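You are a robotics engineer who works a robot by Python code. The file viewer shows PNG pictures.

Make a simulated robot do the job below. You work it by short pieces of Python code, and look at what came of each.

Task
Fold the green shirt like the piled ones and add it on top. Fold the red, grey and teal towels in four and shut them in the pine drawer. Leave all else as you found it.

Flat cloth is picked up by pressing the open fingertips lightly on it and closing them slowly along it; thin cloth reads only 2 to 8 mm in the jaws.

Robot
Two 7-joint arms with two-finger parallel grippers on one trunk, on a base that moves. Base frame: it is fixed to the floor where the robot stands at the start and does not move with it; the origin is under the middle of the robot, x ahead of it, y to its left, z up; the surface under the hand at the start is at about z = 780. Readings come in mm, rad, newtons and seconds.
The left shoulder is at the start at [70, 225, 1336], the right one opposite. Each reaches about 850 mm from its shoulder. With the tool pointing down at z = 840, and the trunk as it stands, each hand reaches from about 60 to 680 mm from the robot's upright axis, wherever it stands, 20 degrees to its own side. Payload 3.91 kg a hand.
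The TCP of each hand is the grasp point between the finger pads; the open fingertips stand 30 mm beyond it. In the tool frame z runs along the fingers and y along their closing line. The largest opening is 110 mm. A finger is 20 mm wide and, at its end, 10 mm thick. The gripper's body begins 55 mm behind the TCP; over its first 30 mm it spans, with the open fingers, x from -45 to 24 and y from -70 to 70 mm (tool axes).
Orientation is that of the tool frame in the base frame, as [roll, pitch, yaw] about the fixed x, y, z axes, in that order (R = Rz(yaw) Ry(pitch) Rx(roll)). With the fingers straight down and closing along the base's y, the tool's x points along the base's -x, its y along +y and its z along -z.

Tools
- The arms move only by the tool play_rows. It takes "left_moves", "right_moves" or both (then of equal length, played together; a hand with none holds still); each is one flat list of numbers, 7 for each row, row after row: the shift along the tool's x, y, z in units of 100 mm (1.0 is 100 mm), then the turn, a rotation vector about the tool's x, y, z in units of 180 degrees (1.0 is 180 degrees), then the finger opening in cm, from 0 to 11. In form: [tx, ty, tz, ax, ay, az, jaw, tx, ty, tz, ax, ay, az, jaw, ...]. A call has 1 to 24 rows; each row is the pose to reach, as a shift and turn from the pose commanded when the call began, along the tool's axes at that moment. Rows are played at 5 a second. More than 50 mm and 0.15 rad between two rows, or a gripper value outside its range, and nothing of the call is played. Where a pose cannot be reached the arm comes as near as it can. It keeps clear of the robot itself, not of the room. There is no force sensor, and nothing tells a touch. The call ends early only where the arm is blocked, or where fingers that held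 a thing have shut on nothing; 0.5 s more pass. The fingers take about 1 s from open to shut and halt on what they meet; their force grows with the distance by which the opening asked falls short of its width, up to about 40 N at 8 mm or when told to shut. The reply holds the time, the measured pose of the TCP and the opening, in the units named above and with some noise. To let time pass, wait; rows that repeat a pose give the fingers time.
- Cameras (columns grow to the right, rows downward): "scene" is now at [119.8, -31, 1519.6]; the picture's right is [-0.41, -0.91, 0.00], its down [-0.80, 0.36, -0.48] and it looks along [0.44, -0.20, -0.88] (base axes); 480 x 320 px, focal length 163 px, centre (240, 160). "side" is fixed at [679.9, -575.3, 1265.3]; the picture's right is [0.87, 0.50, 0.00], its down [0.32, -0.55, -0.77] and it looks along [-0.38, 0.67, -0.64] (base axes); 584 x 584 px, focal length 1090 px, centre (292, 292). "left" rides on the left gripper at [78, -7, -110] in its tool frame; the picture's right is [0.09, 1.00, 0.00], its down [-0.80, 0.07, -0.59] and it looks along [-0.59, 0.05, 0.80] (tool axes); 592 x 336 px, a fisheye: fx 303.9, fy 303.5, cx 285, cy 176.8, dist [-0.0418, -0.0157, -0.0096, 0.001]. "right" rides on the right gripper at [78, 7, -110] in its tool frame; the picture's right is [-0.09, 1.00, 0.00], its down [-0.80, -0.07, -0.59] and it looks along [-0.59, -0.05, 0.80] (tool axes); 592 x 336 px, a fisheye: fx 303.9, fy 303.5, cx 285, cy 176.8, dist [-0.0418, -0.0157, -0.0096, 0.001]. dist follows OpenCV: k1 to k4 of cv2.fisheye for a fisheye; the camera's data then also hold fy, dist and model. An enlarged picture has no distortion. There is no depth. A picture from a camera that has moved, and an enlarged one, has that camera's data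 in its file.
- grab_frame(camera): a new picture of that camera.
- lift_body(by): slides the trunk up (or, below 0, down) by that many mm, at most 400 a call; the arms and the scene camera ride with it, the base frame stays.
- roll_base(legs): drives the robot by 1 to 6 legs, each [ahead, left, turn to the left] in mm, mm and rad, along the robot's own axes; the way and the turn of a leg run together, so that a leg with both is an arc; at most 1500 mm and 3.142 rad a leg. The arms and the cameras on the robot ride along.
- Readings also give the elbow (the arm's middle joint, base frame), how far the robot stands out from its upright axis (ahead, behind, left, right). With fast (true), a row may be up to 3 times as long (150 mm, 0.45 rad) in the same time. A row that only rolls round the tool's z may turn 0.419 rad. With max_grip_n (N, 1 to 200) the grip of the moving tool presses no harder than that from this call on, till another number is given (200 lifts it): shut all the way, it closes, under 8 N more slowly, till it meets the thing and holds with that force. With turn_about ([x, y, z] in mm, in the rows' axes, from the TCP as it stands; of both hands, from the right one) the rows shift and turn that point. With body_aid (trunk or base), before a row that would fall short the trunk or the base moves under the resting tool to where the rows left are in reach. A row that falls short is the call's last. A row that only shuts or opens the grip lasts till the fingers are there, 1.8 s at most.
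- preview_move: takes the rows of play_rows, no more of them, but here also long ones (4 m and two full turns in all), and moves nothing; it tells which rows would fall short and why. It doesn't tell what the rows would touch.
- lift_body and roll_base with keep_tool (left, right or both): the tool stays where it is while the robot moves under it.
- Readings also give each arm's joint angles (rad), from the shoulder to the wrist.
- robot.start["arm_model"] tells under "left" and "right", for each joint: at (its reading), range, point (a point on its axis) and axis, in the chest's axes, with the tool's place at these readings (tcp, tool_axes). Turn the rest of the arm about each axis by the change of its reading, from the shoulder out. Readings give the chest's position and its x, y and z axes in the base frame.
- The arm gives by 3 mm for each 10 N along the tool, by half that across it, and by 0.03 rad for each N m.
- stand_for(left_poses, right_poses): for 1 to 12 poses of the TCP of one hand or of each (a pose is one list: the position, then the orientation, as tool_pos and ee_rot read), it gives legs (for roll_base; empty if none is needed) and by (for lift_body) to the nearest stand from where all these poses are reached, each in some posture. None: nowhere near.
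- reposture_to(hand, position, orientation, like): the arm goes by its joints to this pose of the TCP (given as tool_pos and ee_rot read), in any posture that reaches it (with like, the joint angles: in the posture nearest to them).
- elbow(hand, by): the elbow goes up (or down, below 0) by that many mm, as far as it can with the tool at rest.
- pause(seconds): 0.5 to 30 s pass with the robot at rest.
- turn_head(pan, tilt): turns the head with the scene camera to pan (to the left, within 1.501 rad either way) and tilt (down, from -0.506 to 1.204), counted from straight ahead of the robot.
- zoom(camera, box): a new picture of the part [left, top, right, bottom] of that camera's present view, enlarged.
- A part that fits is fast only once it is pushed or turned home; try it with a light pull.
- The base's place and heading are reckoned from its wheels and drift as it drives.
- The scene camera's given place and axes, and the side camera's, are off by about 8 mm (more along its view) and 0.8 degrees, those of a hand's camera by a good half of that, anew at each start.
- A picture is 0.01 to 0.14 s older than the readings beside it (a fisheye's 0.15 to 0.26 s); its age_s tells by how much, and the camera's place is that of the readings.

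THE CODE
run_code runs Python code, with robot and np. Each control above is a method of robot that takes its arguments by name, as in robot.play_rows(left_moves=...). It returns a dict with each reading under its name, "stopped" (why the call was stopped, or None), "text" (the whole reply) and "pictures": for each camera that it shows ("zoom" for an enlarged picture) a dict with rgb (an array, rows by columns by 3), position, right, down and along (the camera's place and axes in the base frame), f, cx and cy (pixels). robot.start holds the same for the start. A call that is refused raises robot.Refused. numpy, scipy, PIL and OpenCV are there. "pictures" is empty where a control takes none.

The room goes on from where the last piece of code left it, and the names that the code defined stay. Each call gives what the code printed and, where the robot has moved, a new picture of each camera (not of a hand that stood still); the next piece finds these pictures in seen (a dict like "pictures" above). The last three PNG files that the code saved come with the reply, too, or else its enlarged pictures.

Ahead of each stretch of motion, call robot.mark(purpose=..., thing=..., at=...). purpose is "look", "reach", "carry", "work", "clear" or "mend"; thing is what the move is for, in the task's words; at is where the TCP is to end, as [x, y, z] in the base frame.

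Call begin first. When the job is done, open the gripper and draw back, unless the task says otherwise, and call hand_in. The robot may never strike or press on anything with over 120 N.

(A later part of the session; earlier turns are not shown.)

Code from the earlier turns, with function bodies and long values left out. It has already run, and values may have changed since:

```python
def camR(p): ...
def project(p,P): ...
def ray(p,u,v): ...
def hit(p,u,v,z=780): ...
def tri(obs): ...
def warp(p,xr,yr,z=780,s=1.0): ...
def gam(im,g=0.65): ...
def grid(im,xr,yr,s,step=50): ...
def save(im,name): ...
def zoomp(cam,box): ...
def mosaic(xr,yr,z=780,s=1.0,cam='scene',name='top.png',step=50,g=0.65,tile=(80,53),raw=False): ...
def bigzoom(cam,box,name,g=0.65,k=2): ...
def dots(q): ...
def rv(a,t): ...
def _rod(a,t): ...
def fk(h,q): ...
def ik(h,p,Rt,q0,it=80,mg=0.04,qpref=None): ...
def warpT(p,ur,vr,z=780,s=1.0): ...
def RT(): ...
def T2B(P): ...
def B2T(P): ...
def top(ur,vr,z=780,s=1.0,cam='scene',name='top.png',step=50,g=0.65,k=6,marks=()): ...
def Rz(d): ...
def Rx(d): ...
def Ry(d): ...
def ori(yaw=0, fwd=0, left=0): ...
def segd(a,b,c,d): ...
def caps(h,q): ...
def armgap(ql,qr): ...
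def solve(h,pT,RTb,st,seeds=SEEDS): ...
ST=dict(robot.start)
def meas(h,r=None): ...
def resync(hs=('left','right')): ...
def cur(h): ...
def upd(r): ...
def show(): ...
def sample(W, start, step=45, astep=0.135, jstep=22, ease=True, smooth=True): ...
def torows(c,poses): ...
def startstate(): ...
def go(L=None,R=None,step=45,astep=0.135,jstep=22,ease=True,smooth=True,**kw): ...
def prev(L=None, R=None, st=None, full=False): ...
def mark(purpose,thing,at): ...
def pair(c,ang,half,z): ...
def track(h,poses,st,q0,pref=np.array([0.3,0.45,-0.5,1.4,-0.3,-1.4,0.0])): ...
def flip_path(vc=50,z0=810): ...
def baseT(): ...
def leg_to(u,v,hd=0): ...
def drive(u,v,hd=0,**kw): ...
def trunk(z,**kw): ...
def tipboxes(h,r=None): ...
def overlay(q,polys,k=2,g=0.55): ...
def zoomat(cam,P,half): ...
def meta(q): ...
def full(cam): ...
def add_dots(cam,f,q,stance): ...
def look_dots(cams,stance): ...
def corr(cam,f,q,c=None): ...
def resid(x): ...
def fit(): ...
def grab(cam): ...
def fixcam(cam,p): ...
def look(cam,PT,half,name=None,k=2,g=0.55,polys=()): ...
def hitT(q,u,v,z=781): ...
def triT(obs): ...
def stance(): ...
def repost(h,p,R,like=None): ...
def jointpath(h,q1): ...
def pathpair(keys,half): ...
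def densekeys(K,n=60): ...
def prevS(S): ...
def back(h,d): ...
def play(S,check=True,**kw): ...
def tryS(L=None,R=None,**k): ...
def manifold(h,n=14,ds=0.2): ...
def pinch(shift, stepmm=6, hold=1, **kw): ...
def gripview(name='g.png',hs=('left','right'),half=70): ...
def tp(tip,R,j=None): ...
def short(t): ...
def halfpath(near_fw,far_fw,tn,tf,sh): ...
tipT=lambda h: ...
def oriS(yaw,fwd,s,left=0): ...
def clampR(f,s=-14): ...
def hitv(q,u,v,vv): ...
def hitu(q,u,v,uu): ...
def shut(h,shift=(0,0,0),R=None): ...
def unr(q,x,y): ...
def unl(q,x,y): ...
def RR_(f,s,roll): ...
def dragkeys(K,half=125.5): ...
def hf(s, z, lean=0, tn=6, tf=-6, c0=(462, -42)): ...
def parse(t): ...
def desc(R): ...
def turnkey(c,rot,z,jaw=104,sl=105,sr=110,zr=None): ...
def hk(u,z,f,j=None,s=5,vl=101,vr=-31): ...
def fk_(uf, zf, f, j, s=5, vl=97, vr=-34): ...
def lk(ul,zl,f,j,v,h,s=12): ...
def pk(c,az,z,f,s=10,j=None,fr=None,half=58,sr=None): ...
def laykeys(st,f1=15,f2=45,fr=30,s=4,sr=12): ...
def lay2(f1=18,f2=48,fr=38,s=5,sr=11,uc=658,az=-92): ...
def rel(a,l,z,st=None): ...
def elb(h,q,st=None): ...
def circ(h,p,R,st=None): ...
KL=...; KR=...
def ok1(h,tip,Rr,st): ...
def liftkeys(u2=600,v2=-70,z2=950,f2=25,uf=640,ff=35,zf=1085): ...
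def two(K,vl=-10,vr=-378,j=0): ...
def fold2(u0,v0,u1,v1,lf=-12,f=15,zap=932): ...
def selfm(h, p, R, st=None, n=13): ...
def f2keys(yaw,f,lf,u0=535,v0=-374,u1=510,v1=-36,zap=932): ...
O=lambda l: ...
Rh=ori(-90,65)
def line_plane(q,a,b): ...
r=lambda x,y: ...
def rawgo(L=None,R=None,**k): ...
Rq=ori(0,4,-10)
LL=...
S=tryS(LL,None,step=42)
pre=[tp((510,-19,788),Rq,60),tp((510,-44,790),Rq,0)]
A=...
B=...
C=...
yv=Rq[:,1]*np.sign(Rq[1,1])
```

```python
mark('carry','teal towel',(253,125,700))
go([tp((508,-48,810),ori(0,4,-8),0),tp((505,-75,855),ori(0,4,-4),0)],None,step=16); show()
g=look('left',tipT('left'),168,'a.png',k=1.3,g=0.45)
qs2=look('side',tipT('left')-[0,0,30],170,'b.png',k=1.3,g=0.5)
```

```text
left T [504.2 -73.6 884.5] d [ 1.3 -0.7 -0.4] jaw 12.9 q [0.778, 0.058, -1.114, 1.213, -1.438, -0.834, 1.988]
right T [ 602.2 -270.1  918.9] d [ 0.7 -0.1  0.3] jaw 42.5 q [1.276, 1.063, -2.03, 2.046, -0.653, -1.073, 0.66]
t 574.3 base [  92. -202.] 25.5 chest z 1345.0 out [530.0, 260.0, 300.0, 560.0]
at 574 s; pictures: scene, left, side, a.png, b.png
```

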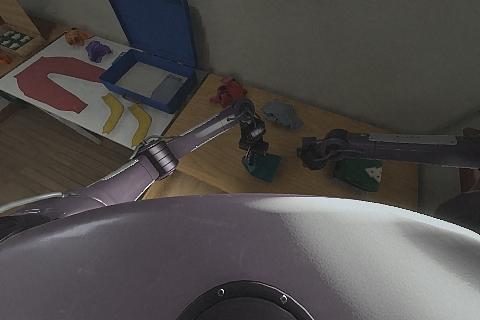

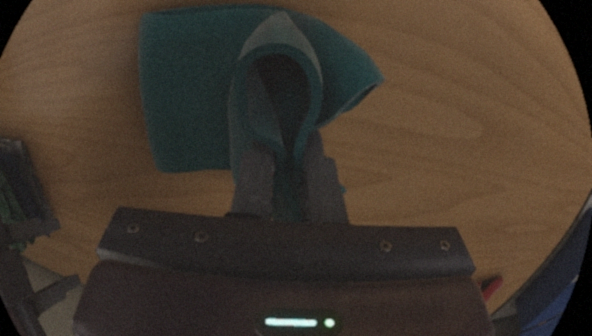

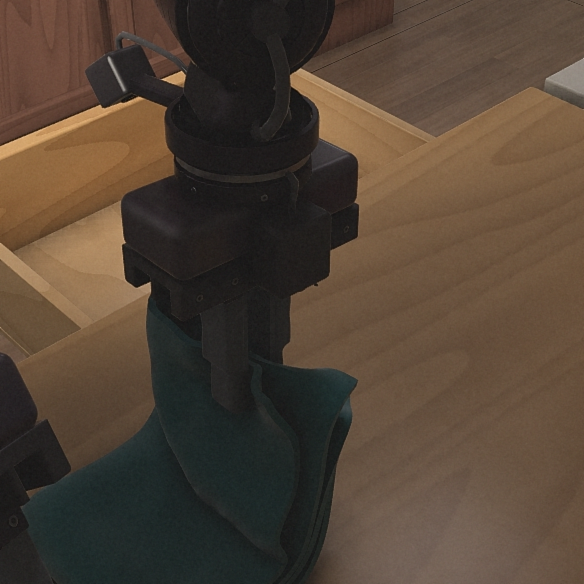

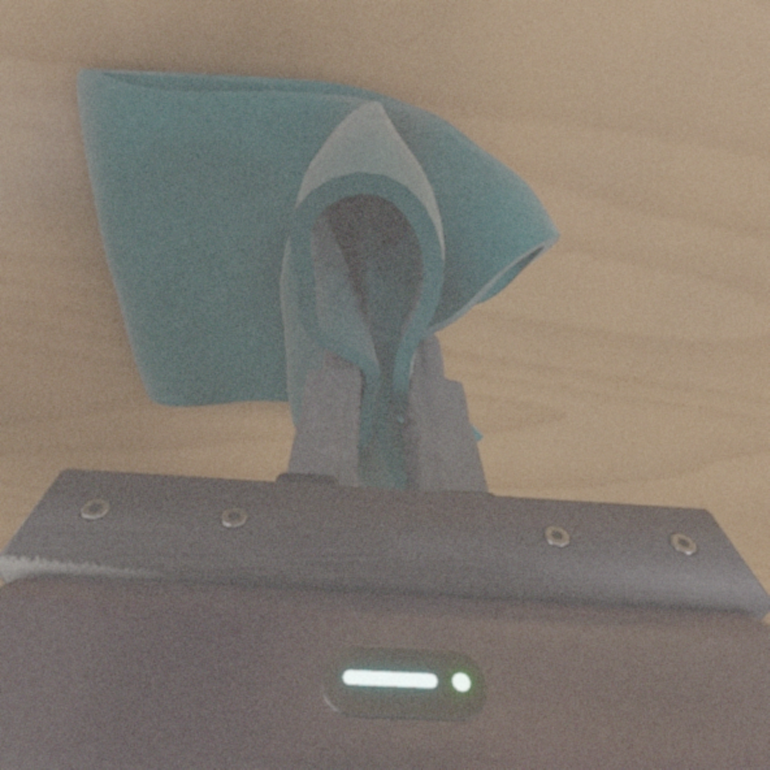

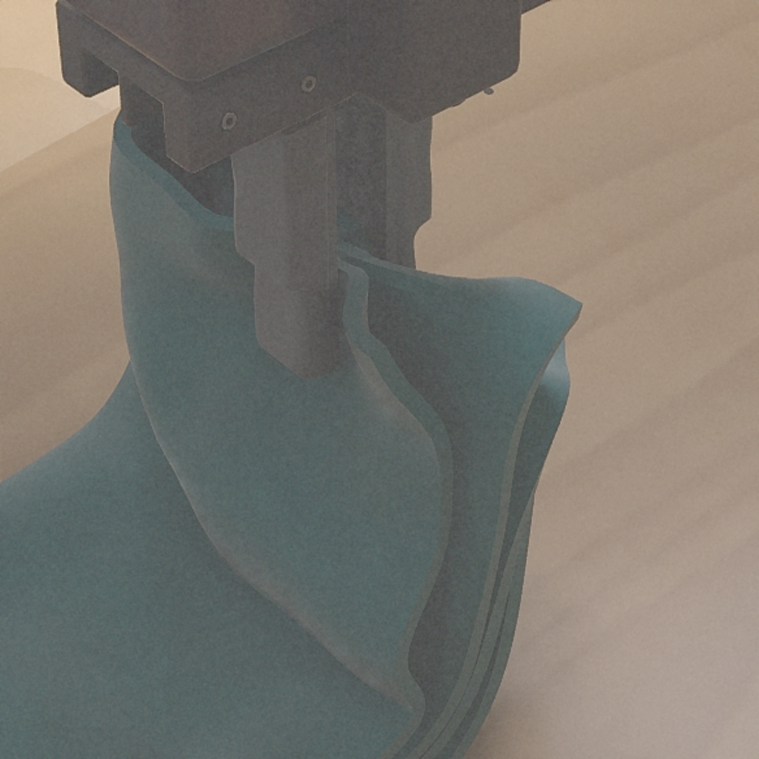

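```python
O=lambda l,f=4: ori(0,f,l)
A=[tp((490,-110,925),O(0),0),tp((440,-95,952),O(0),0),tp((330,-35,952),O(0),0),tp((245,-5,925),O(0),0),tp((246,-6,860),O(0),0),tp((256,-8,818),O(0),0)]
S=tryS(A,None,step=28); play(S); show()
g=look('left',tipT('left')-[0,0,60],168,'a.png',k=1.3,g=0.45)
qs2=look('side',tipT('left')-[0,0,60],200,'b.png',k=1.3,g=0.5)
```

```text
18 every row is in reach
left T [254.6  -9.1 848.3] d [ 0.7 -1.1  0.4] jaw 12.9 q [1.133, 0.578, -2.11, 2.077, -0.962, -0.745, 2.498]
right T [ 602. -270.  919.] d [0.5 0.  0.4] jaw 42.5 q [1.293, 1.056, -2.049, 2.042, -0.651, -1.066, 0.668]
t 578.6 base [  92. -202.] 25.5 chest z 1345.3 out [480.0, 260.0, 450.0, 550.0]
at 579 s; pictures: scene, left, side, a.png, b.png
```

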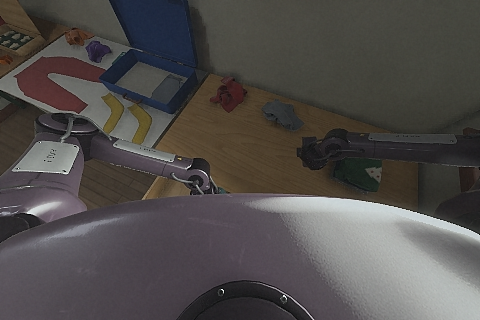

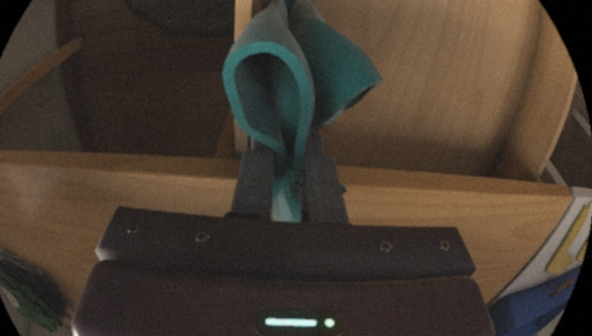

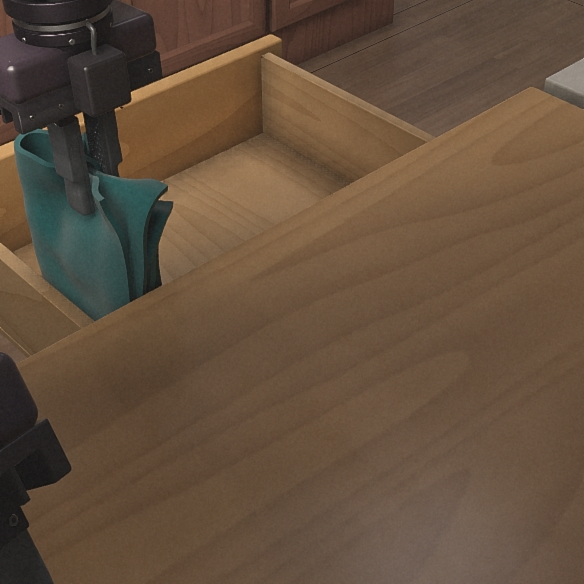

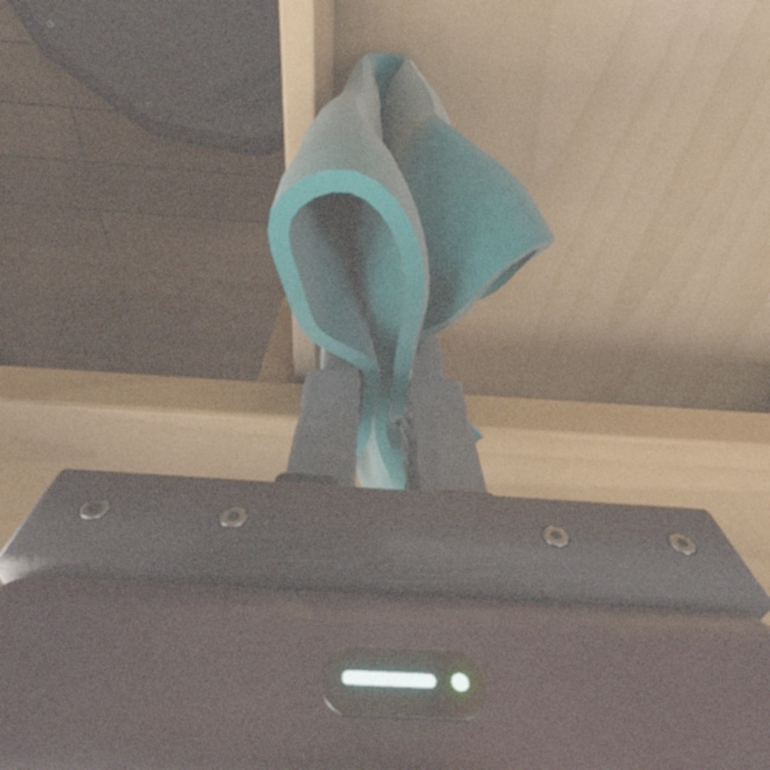

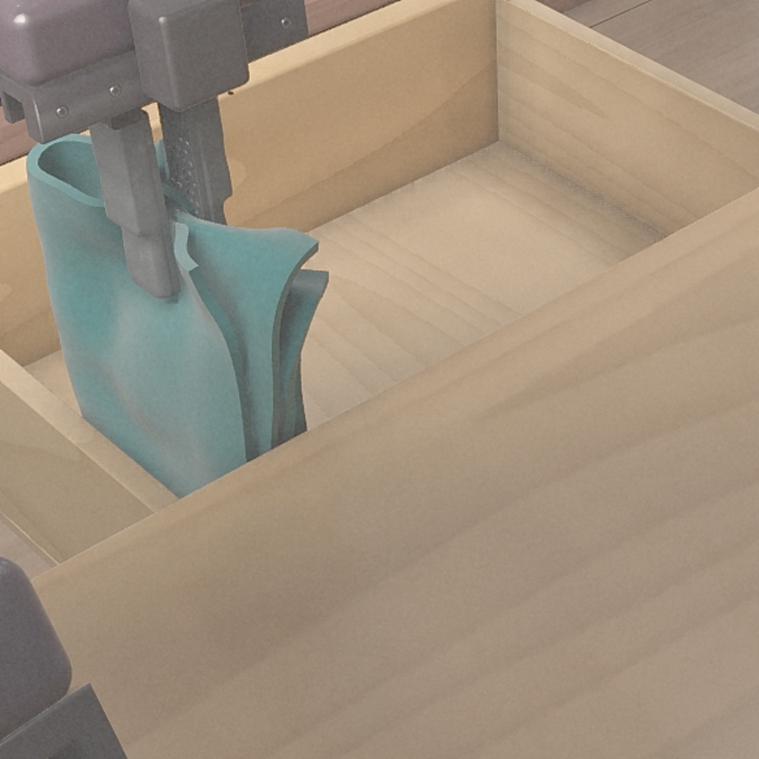

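```python
A=[tp((253,3,800),O(0),0),tp((251,42,762),O(-4),0),tp((253,95,712),O(-9),0),tp((258,134,674),O(-12),0)]
S=tryS(A,None,step=20); play(S); show()
g=look('left',tipT('left'),168,'a.png',k=1.3,g=0.45)
b=top((150,340),(-60,220),z=655,s=3,cam='left',name='b.png',step=20,k=3,g=0.45)
```

```text
12 every row is in reach
left T [256.8 140.2 703.9] d [ 0.9 -0.   0.6] jaw 12.9 q [0.925, 0.817, -2.143, 1.48, -0.379, -0.155, 1.709]
right T [ 601.8 -269.4  919.1] d [0.2 0.6 0.5] jaw 42.5 q [1.293, 1.056, -2.049, 2.044, -0.653, -1.066, 0.668]
t 582.0 base [  92. -202.] 25.5 chest z 1345.1 out [480.0, 260.0, 510.0, 550.0]
at 582 s; pictures: scene, left, side, a.png, b.png
```

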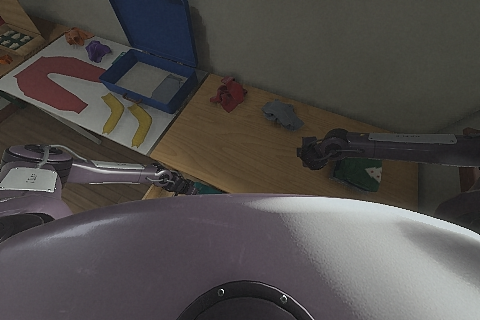

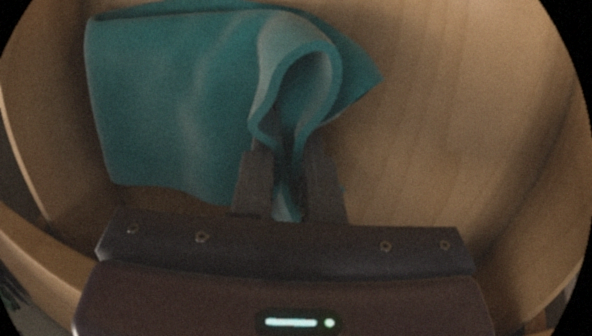

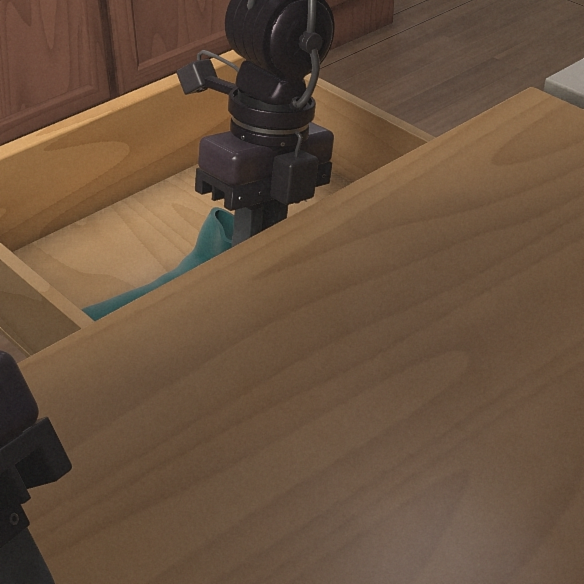

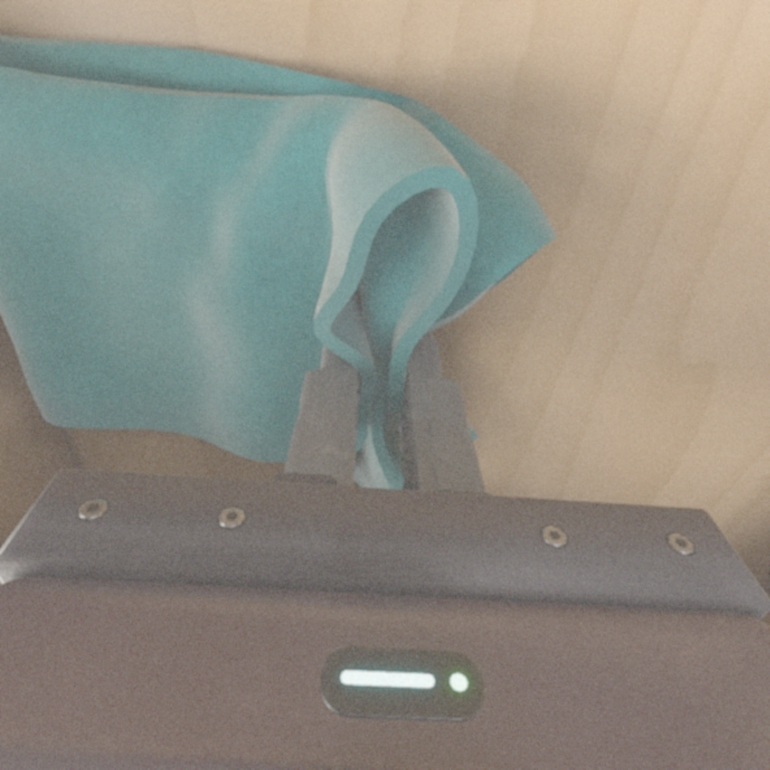

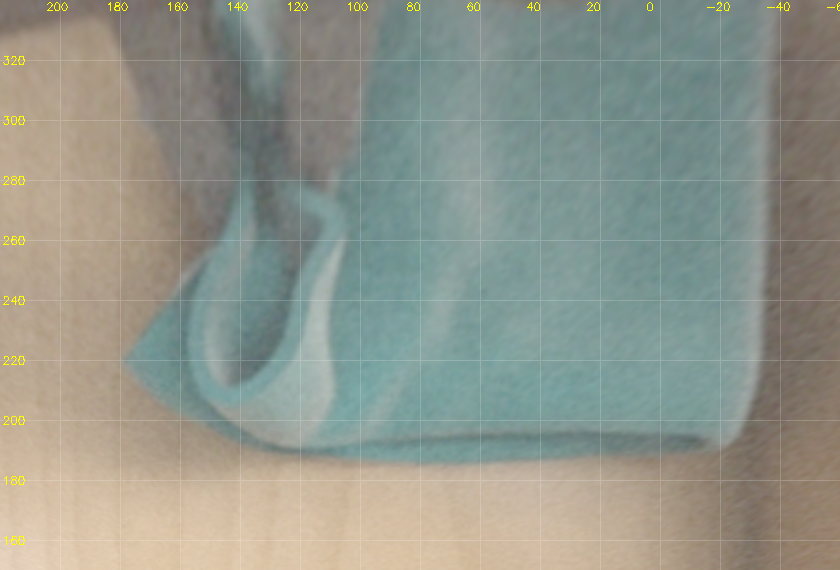

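```python
mark('clear','teal towel',(240,190,830))
go([tp((259,141,672),O(-12),50)],None,jstep=45)
S=tryS([tp((259,165,678),O(-10),50),tp((257,190,686),O(-4),50),tp((245,185,745),O(0),50)],None,step=16); play(S); show()
g=look('left',(258,70,655),168,'a.png',k=1.3,g=0.45)
b=top((150,340),(-60,220),z=660,s=3,cam='left',name='b.png',step=20,k=3,g=0.45)
c=top((700,990),(-300,60),z=790,s=2.6,cam='scene',name='c.png',step=20,g=0.45)
```

```text
8 every row is in reach
left T [243.6 184.3 775.7] d [ 0.7 -0.7  0.8] jaw 49.5 q [1.044, 1.044, -2.094, 1.78, -0.543, -0.442, 1.686]
right T [ 601.7 -269.2  919.2] d [0.2 0.8 0.6] jaw 42.5 q [1.293, 1.056, -2.049, 2.042, -0.653, -1.066, 0.668]
t 585.4 base [  92. -202.] 25.5 chest z 1345.0 out [480.0, 260.0, 550.0, 550.0]
at 585 s; pictures: scene, left, side, a.png, b.png, c.png
```

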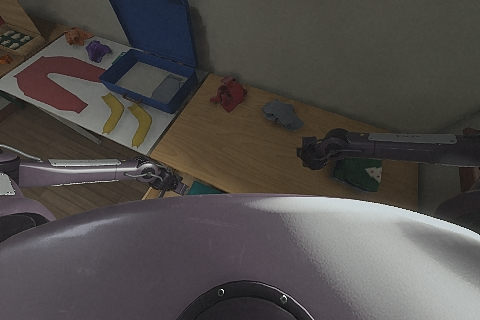

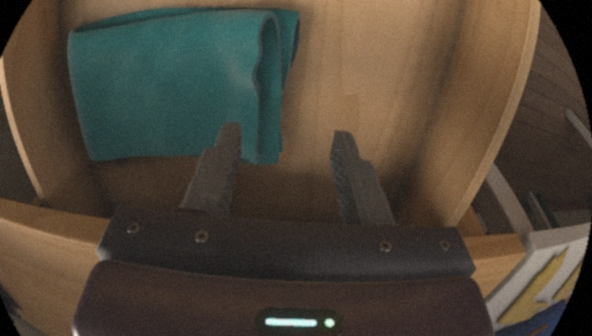

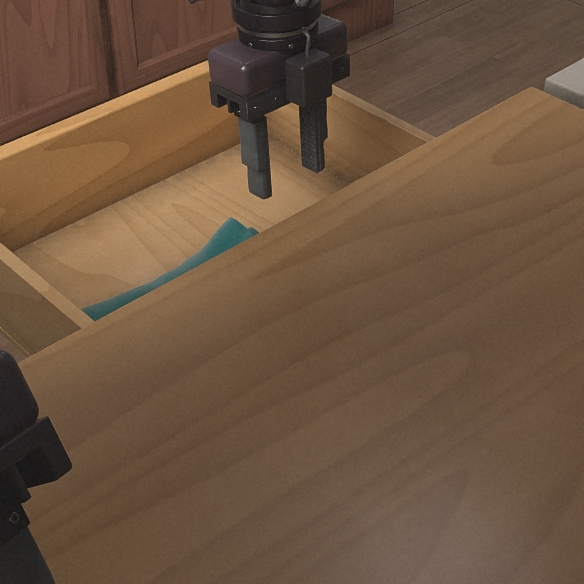

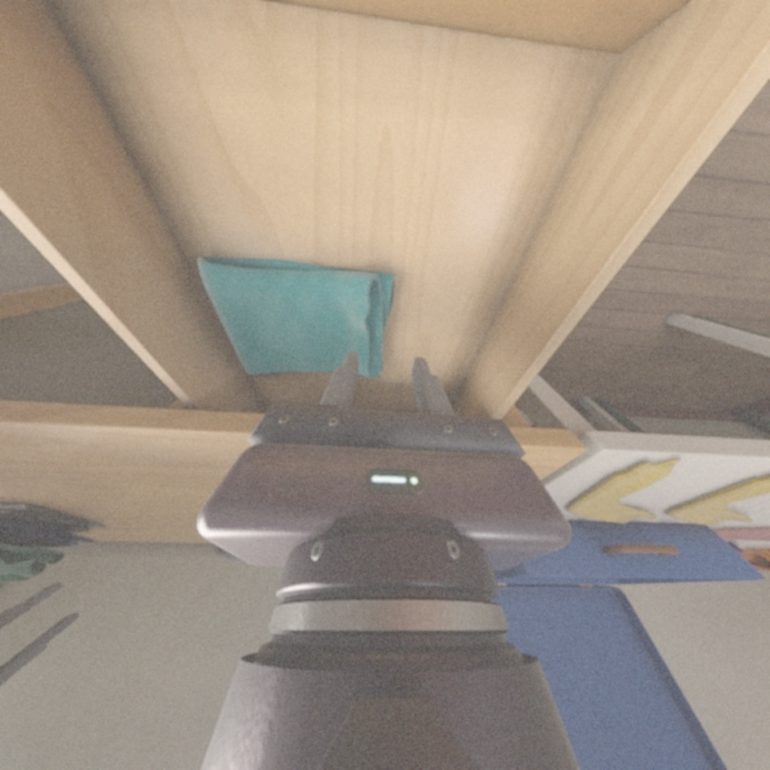

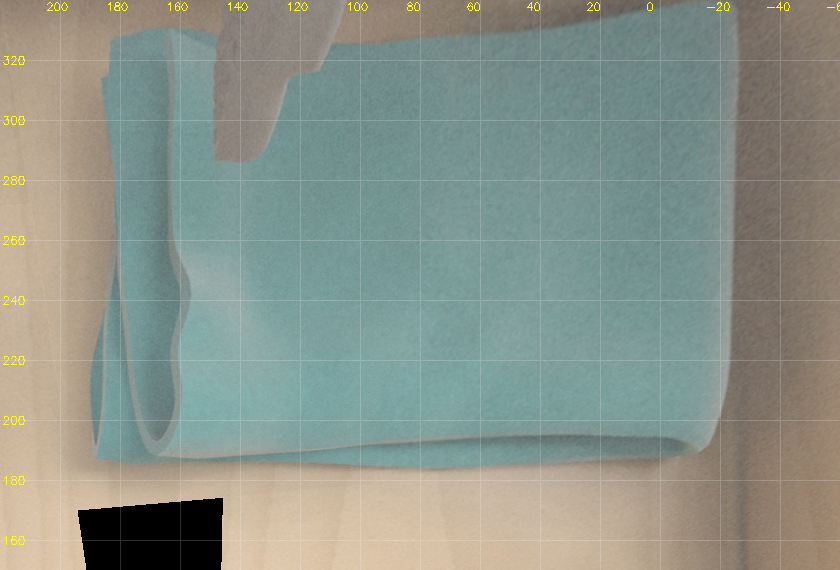

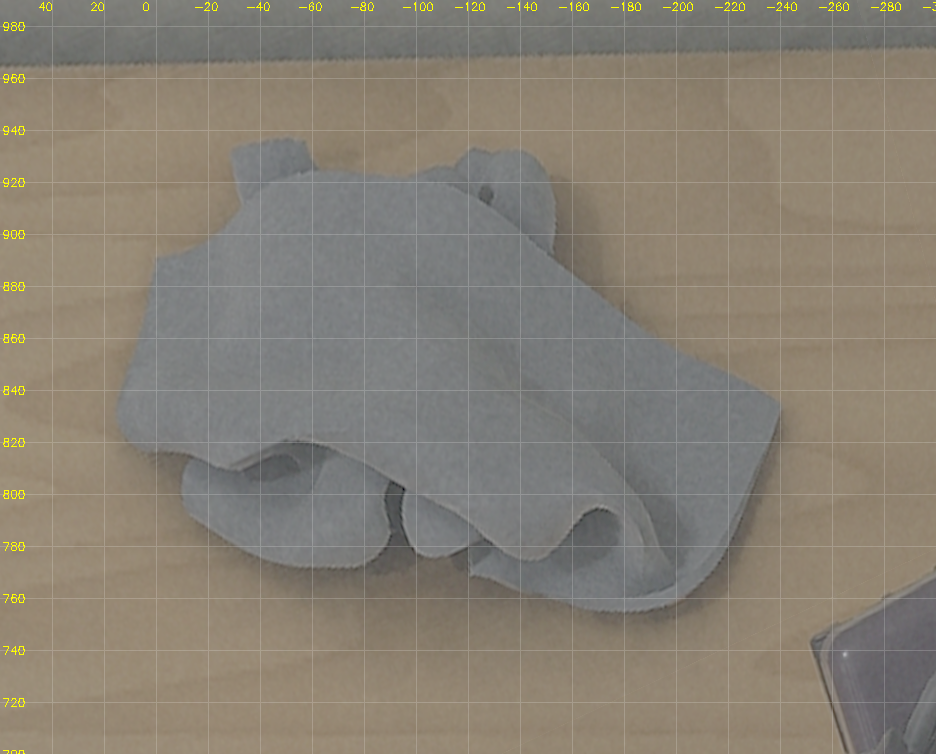

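```python
qs=look('scene',(850,-110,800),27,'a.png',k=2.2,g=0.45)
qr=look('right',(850,-110,800),80,None,k=1.7,g=0.45); save(np.rot90(qr['im'],-1),'b.png')
qs3=look('scene',(850,210,800),27,'c.png',k=2.2,g=0.45)
```

```text
at 585 s; pictures: a.png, b.png, c.png
```

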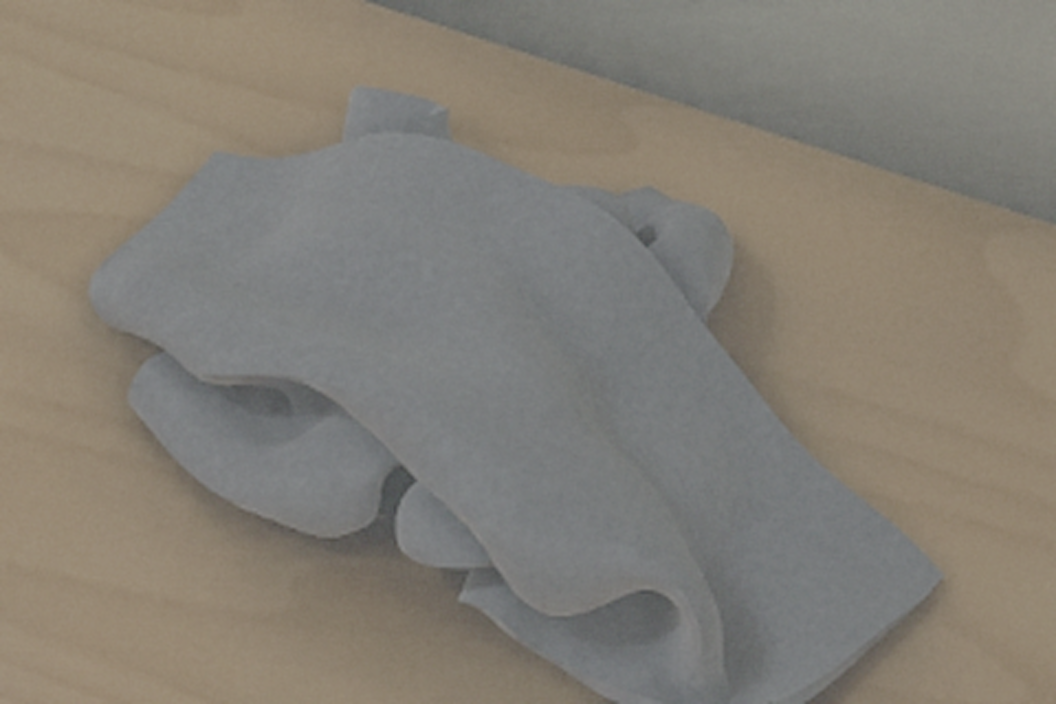

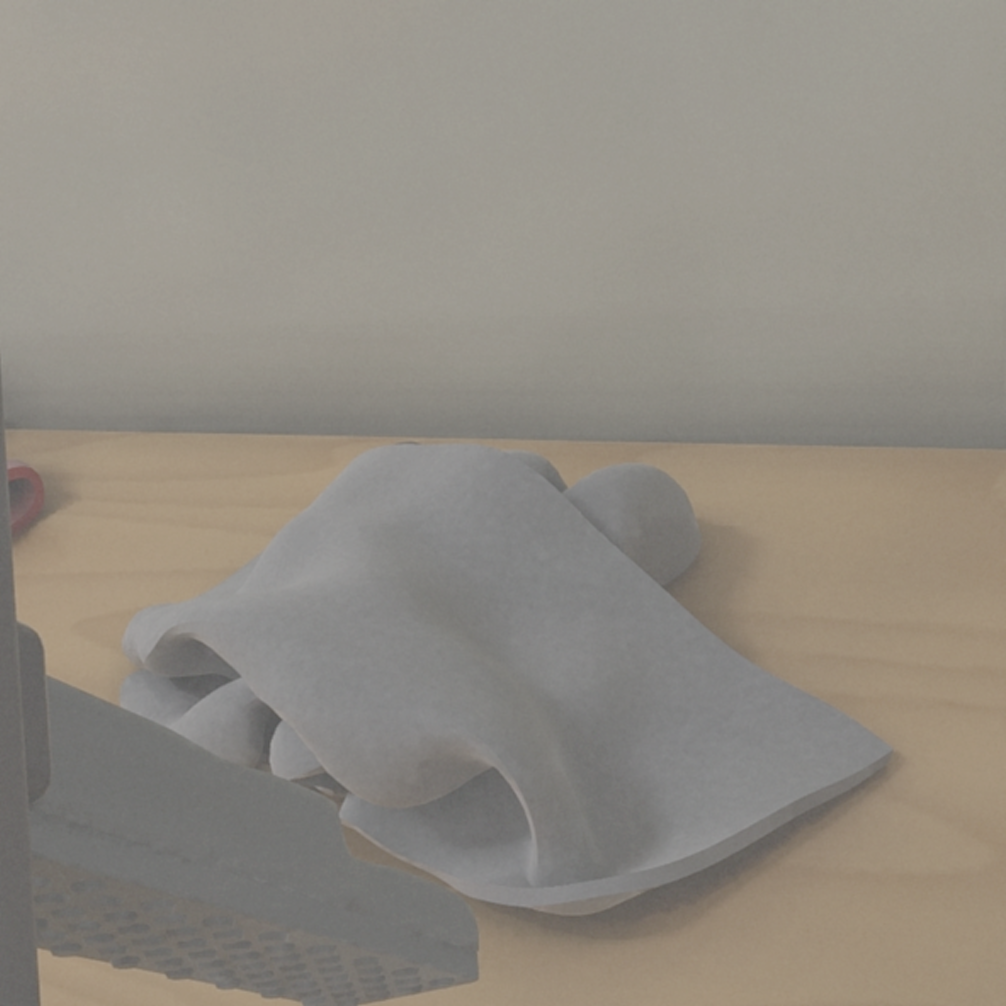

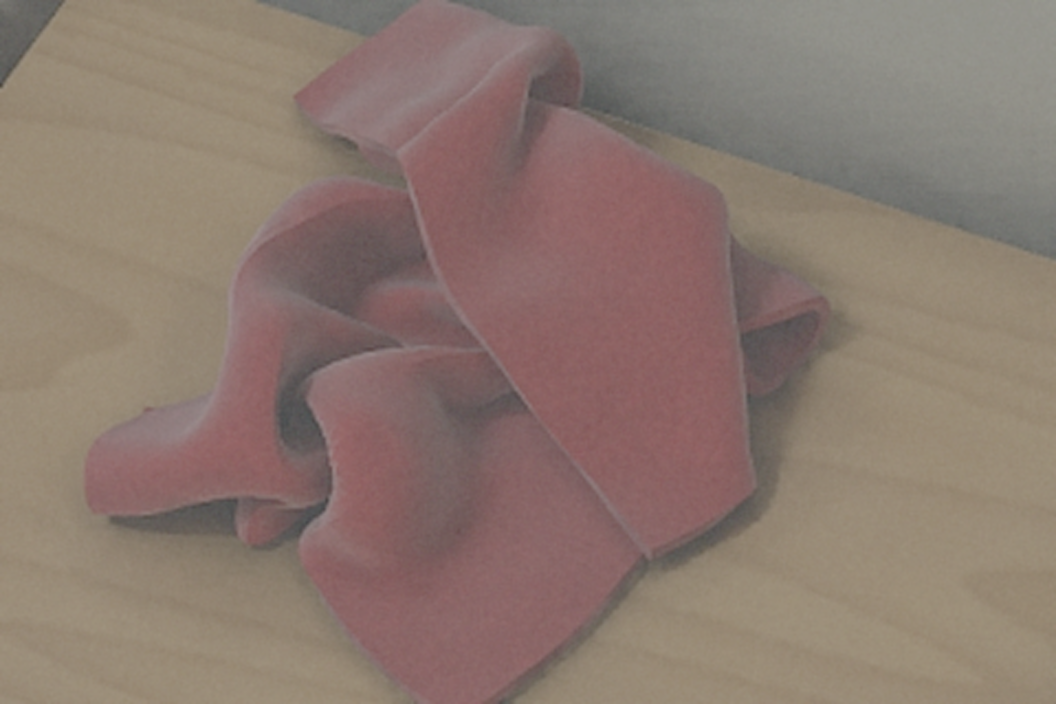

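```python
print('Q',triT([(qs,942,575),(qr,*unr(qr,893,750))]), 'P',hitT(qs,215,153,783).round(0))
st2=(300,-200,0,1290)
L0=[tp((300,170,850),ori(-30,10),46),tp(rel(500,190,945),Rz(25.5)@ori(-90,25),42)]
R0_=[tp((625,-220,925),ori(115,32),42),tp(rel(490,-50,945),Rz(25.5)@ori(80,25),42)]
S=tryS(L0,R0_)
RP=ori(-90,-3); RQ=Rz(-27)@ori(90,-3)
KL=[tp((800,-10,890),ori(-90,25)),tp((878,-14,830),RP),tp((878,-14,781),RP),tp((860,-20,900),ori(-90,15))]
KR=[tp((790,-250,890),ori(80,25)),tp((831,-218,830),RQ),tp((831,-218,781),RQ),tp((840,-240,900),ori(85,15))]
for st in [st2,(290,-195,0,1280),(310,-195,0,1300)]: print(st,short(prev(KL,KR,st=st)))
```

```text
Traceback (most recent call last):
  File "code249", line 1, in <module>
    print('Q',triT([(qs,942,575),(qr,*unr(qr,893,750))]), 'P',hitT(qs,215,153,783).round(0))
              ~~~~^^^^^^^^^^^^^^^^^^^^^^^^^^^^^^^^^^^^^^
  File "code14", line 18, in triT
    X,e=tri([(q,u/q.get('k',1),v/q.get('k',1)) for q,u,v in obs]); return B2T(X).round(1),np.round(e,1)
                                                   ^^^^^
ValueError: too many values to unpack (expected 3)
at 585 s; pictures: none, as the robot has not moved
```

```python
print('Q',triT([(qs,942,575),unr(qr,893,750)]), 'P',hitT(qs,215,153,783).round(0))
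st2=(300,-200,0,1290)
L0=[tp((300,170,850),ori(-30,10),46),tp(rel(500,190,945),Rz(25.5)@ori(-90,25),42)]
R0_=[tp((625,-220,925),ori(115,32),42),tp(rel(490,-50,945),Rz(25.5)@ori(80,25),42)]
S=tryS(L0,R0_)
RP=ori(-90,-3); RQ=Rz(-27)@ori(90,-3)
KL=[tp((800,-10,890),ori(-90,25)),tp((878,-14,830),RP),tp((878,-14,781),RP),tp((860,-20,900),ori(-90,15))]
KR=[tp((790,-250,890),ori(80,25)),tp((831,-218,830),RQ),tp((831,-218,781),RQ),tp((840,-240,900),ori(85,15))]
for st in [st2,(290,-195,0,1280),(310,-195,0,1300)]: print(st,short(prev(KL,KR,st=st)))
```

```text
Q (array([ 846.7, -242.2,  778.5]), array([1.9, 1.9])) P [897.   2. 783.]
11 every row is in reach
(300, -200, 0, 1290) OK
(290, -195, 0, 1280) OK
(310, -195, 0, 1300) OK
at 585 s; pictures: scene, side
```

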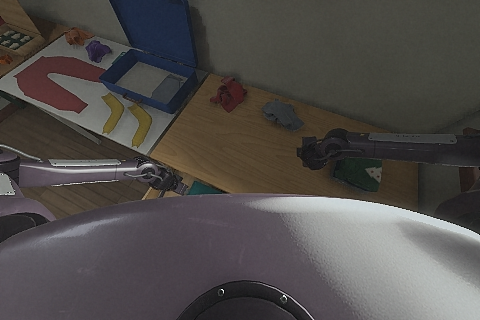

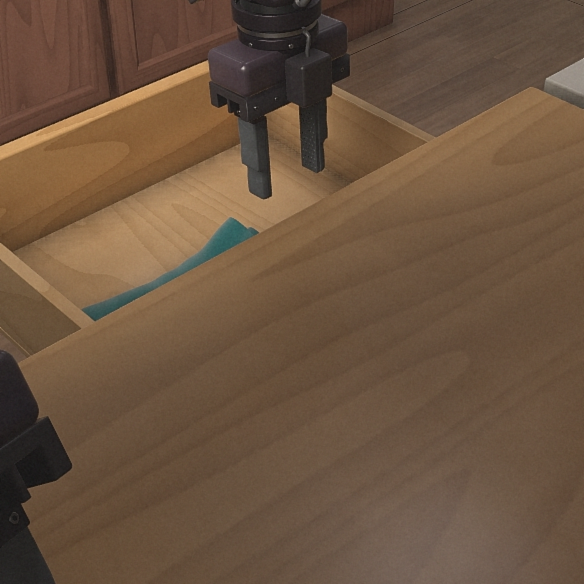

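```python
mark('reach','grey towel',(880,-14,812))
play(S); show()
drive(300,-202,0); show(); print(tipT('left'),tipT('right'),'elbows',B2T(ST['left_elbow']),B2T(ST['right_elbow']))
c=top((700,990),(-300,60),z=784,s=2.6,cam='scene',name='c.png',step=20,g=0.45)
gripview('g.png',half=168)
```

```text
left T [450.4 179.  972.6] d [ 0.7 -0.8  0.4] jaw 42.5 q [1.557, 0.853, -1.998, 1.955, -0.922, -0.548, 0.986]
right T [544.5 -41.9 972. ] d [ 0.3 -0.9 -0.2] jaw 42.5 q [1.264, 0.452, -1.632, 1.78, -1.288, -0.738, 1.41]
t 588.7 base [  92. -202.] 25.5 chest z 1344.5 out [530.0, 260.0, 520.0, 400.0]
left T [786.6 -19.8 972. ] d [0. 0. 0.] jaw 42.5 q [1.555, 0.853, -2.0, 1.955, -0.92, -0.548, 0.986]
right T [ 774.3 -259.6  971.8] d [0. 0. 0.] jaw 42.5 q [1.264, 0.452, -1.632, 1.78, -1.288, -0.738, 1.412]
t 591.3 base [ 298. -207.] -0.4 chest z 1344.5 out [530.0, 260.0, 520.0, 400.0]
[799.19 -19.89 944.79] [ 787.1  -259.69  944.66] elbows [ 578.66  231.29 1333.  ] [ 626.23 -546.8  1259.  ]
at 591 s; pictures: scene, right, left, side, c.png, g.png
```

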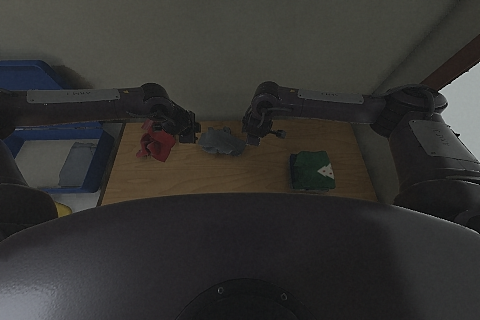

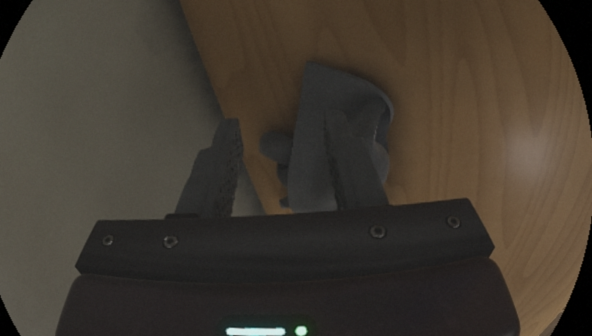

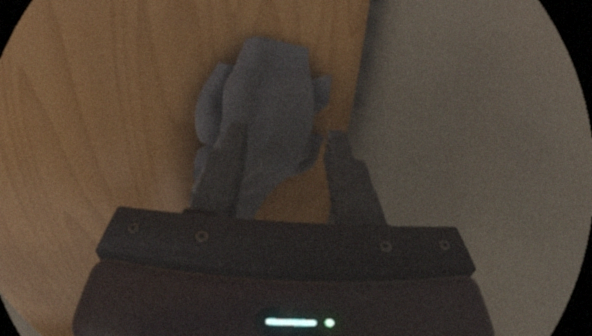

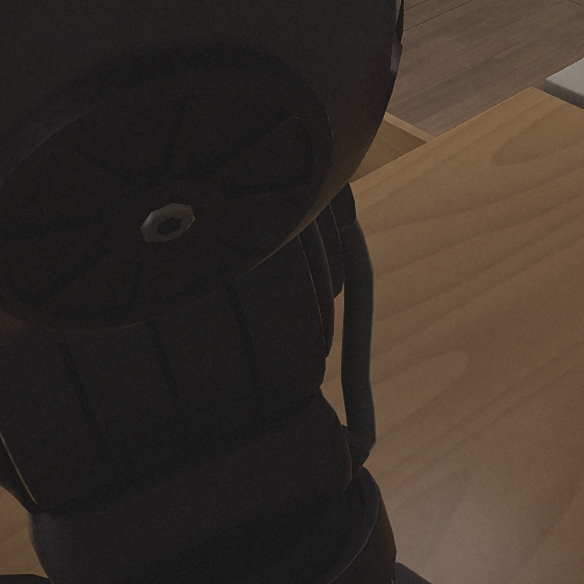

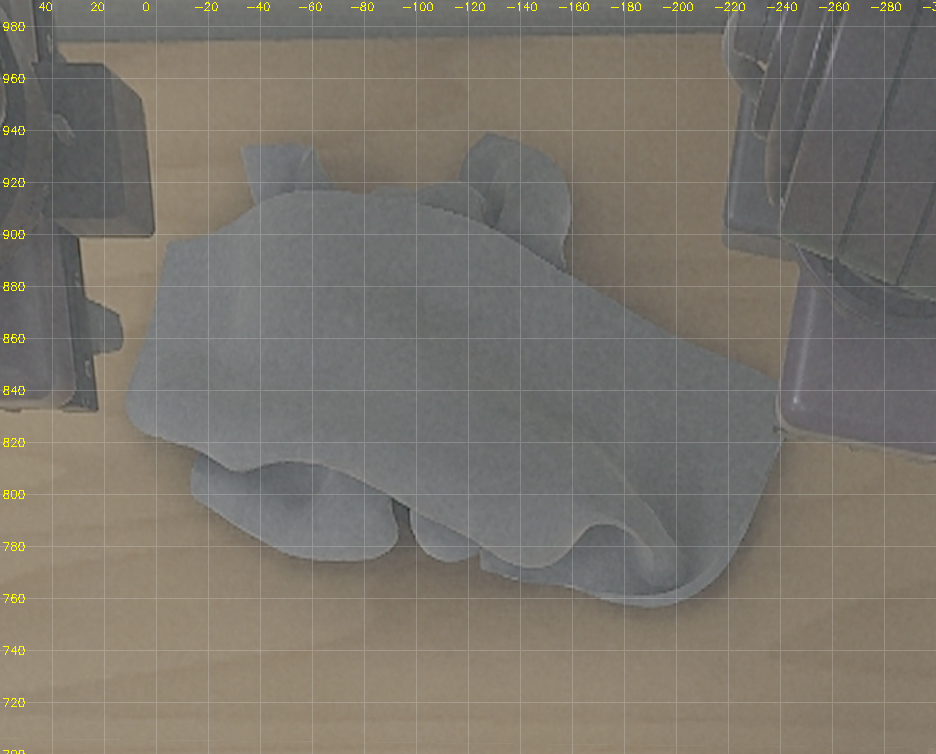

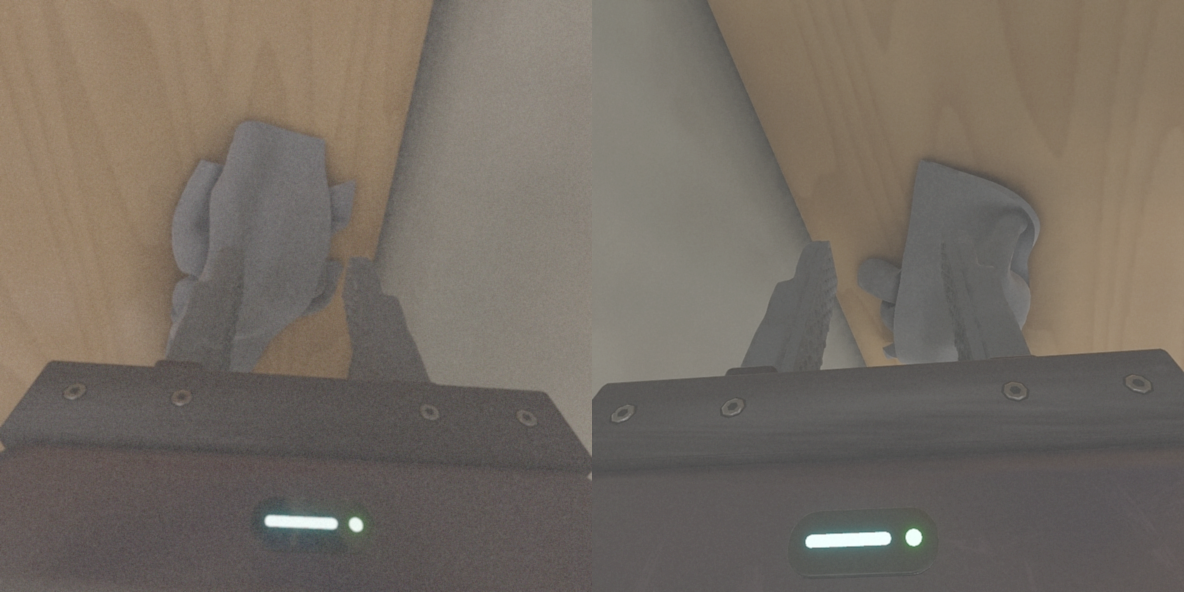

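```python
trunk(1295)
RP=Rz(3)@ori(-90,-3); RQ=Rz(-24)@ori(90,-3)
S=tryS([tp((865,-18,855),ori(-90,5),42),tp((883,-18,815),RP,42)],[tp((822,-235,855),Rz(-15)@ori(88,5),42),tp((835,-219,815),RQ,42)],step=30)
play(S); show()
ql=look('left',(880,-18,790),90,None,k=1,g=0.45); qr=look('right',(835,-219,790),90,None,k=1,g=0.45)
save(np.hstack([ql['im'],qr['im']]),'g.png')
a=top((830,950),(-80,40),z=784,s=5,cam='left',name='a.png',step=10,k=4,g=0.45)
b=top((780,900),(-280,-160),z=784,s=5,cam='right',name='b.png',step=10,k=4,g=0.45)
```

```text
6 every row is in reach
left T [884.3 -18.1 844.3] d [-0.2 -0.2 -0.7] jaw 42.5 q [1.395, 0.291, -1.995, 0.836, -1.133, 0.211, 0.675]
right T [ 837.4 -218.6  844.1] d [ 1.   1.  -0.9] jaw 42.5 q [1.255, -0.007, -1.689, 0.764, -1.279, -0.094, 1.183]
t 594.2 base [ 298. -207.] -0.4 chest z 1294.9 out [650.0, 260.0, 370.0, 280.0]
at 594 s; pictures: scene, right, left, side, g.png, a.png, b.png
```

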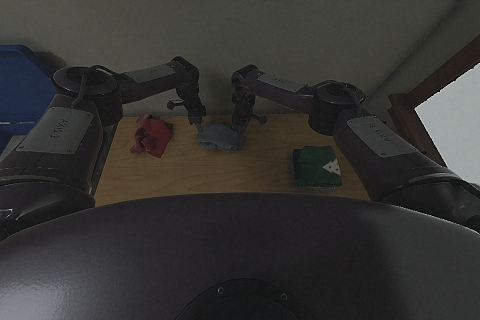

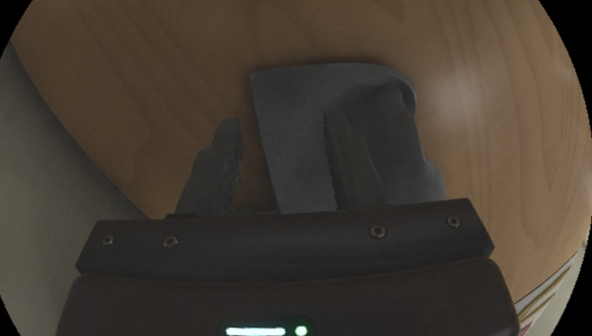

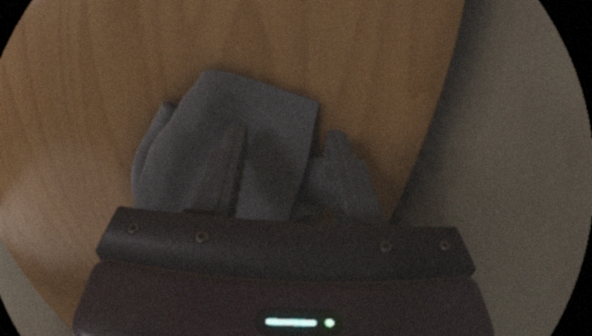

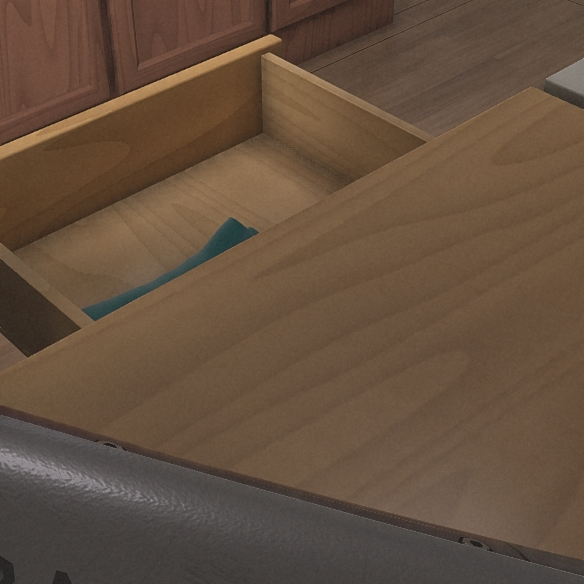

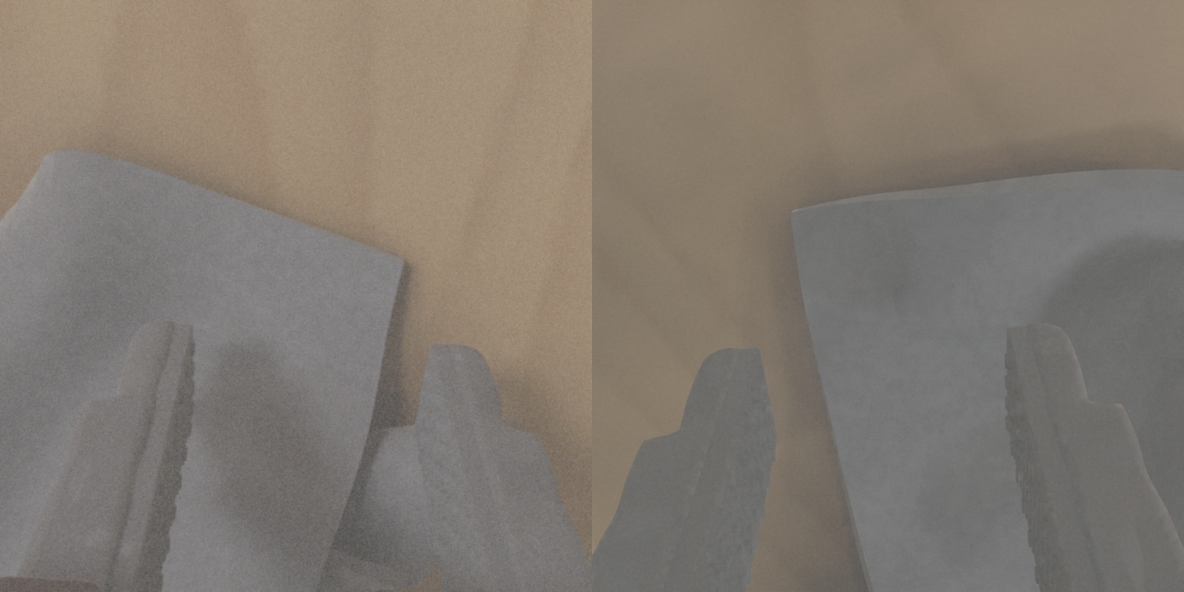

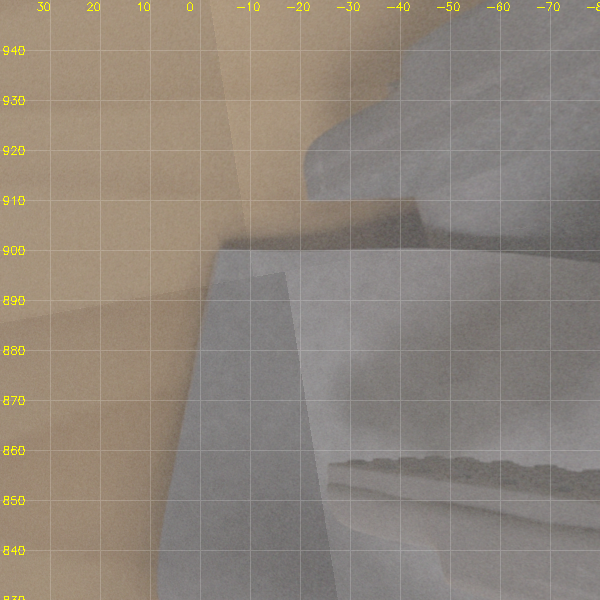

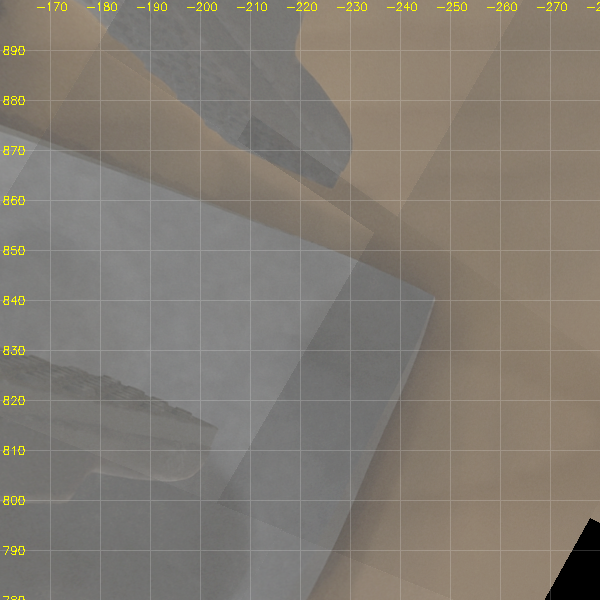

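```python
RP=ori(-90,-3); RQ=Rz(-22)@ori(90,-3)
go([tp((886,-14,795),RP,37),tp((886,-14,781.3),RP,37)],[tp((833.3,-228,795),RQ,38),tp((833.3,-228,781.3),RQ,38)],step=14); show()
dq=np.array([np.cos(np.radians(-22)),np.sin(np.radians(-22)),0])
pinch({'left':(-15,0,0.5),'right':-15.5*dq+[0,0,0.5]},stepmm=6); show()
gripview('g.png',half=90)
```

```text
left T [888.8 -14.9 812.2] d [ 1.2 -0.9  0.9] jaw 36.7 q [1.319, 0.194, -2.054, 0.641, -1.086, 0.279, 0.574]
right T [ 836.1 -228.5  812.1] d [1.3 0.  0.8] jaw 38.6 q [1.203, -0.026, -1.724, 0.675, -1.215, -0.072, 1.089]
t 595.5 base [ 298. -207.] -0.4 chest z 1295.1 out [660.0, 260.0, 340.0, 280.0]
left T [874.9 -14.6 813.1] d [ 2.3 -0.6  1.3] jaw 7.4 q [1.333, 0.281, -2.012, 0.803, -1.079, 0.197, 0.618]
right T [ 823.3 -222.6  813.2] d [2.9 0.2 1.4] jaw 4.7 q [1.197, 0.014, -1.707, 0.787, -1.218, -0.122, 1.145]
t 602.4 base [ 298. -207.] -0.4 chest z 1294.9 out [640.0, 260.0, 370.0, 280.0]
at 602 s; pictures: scene, right, left, side, g.png
```

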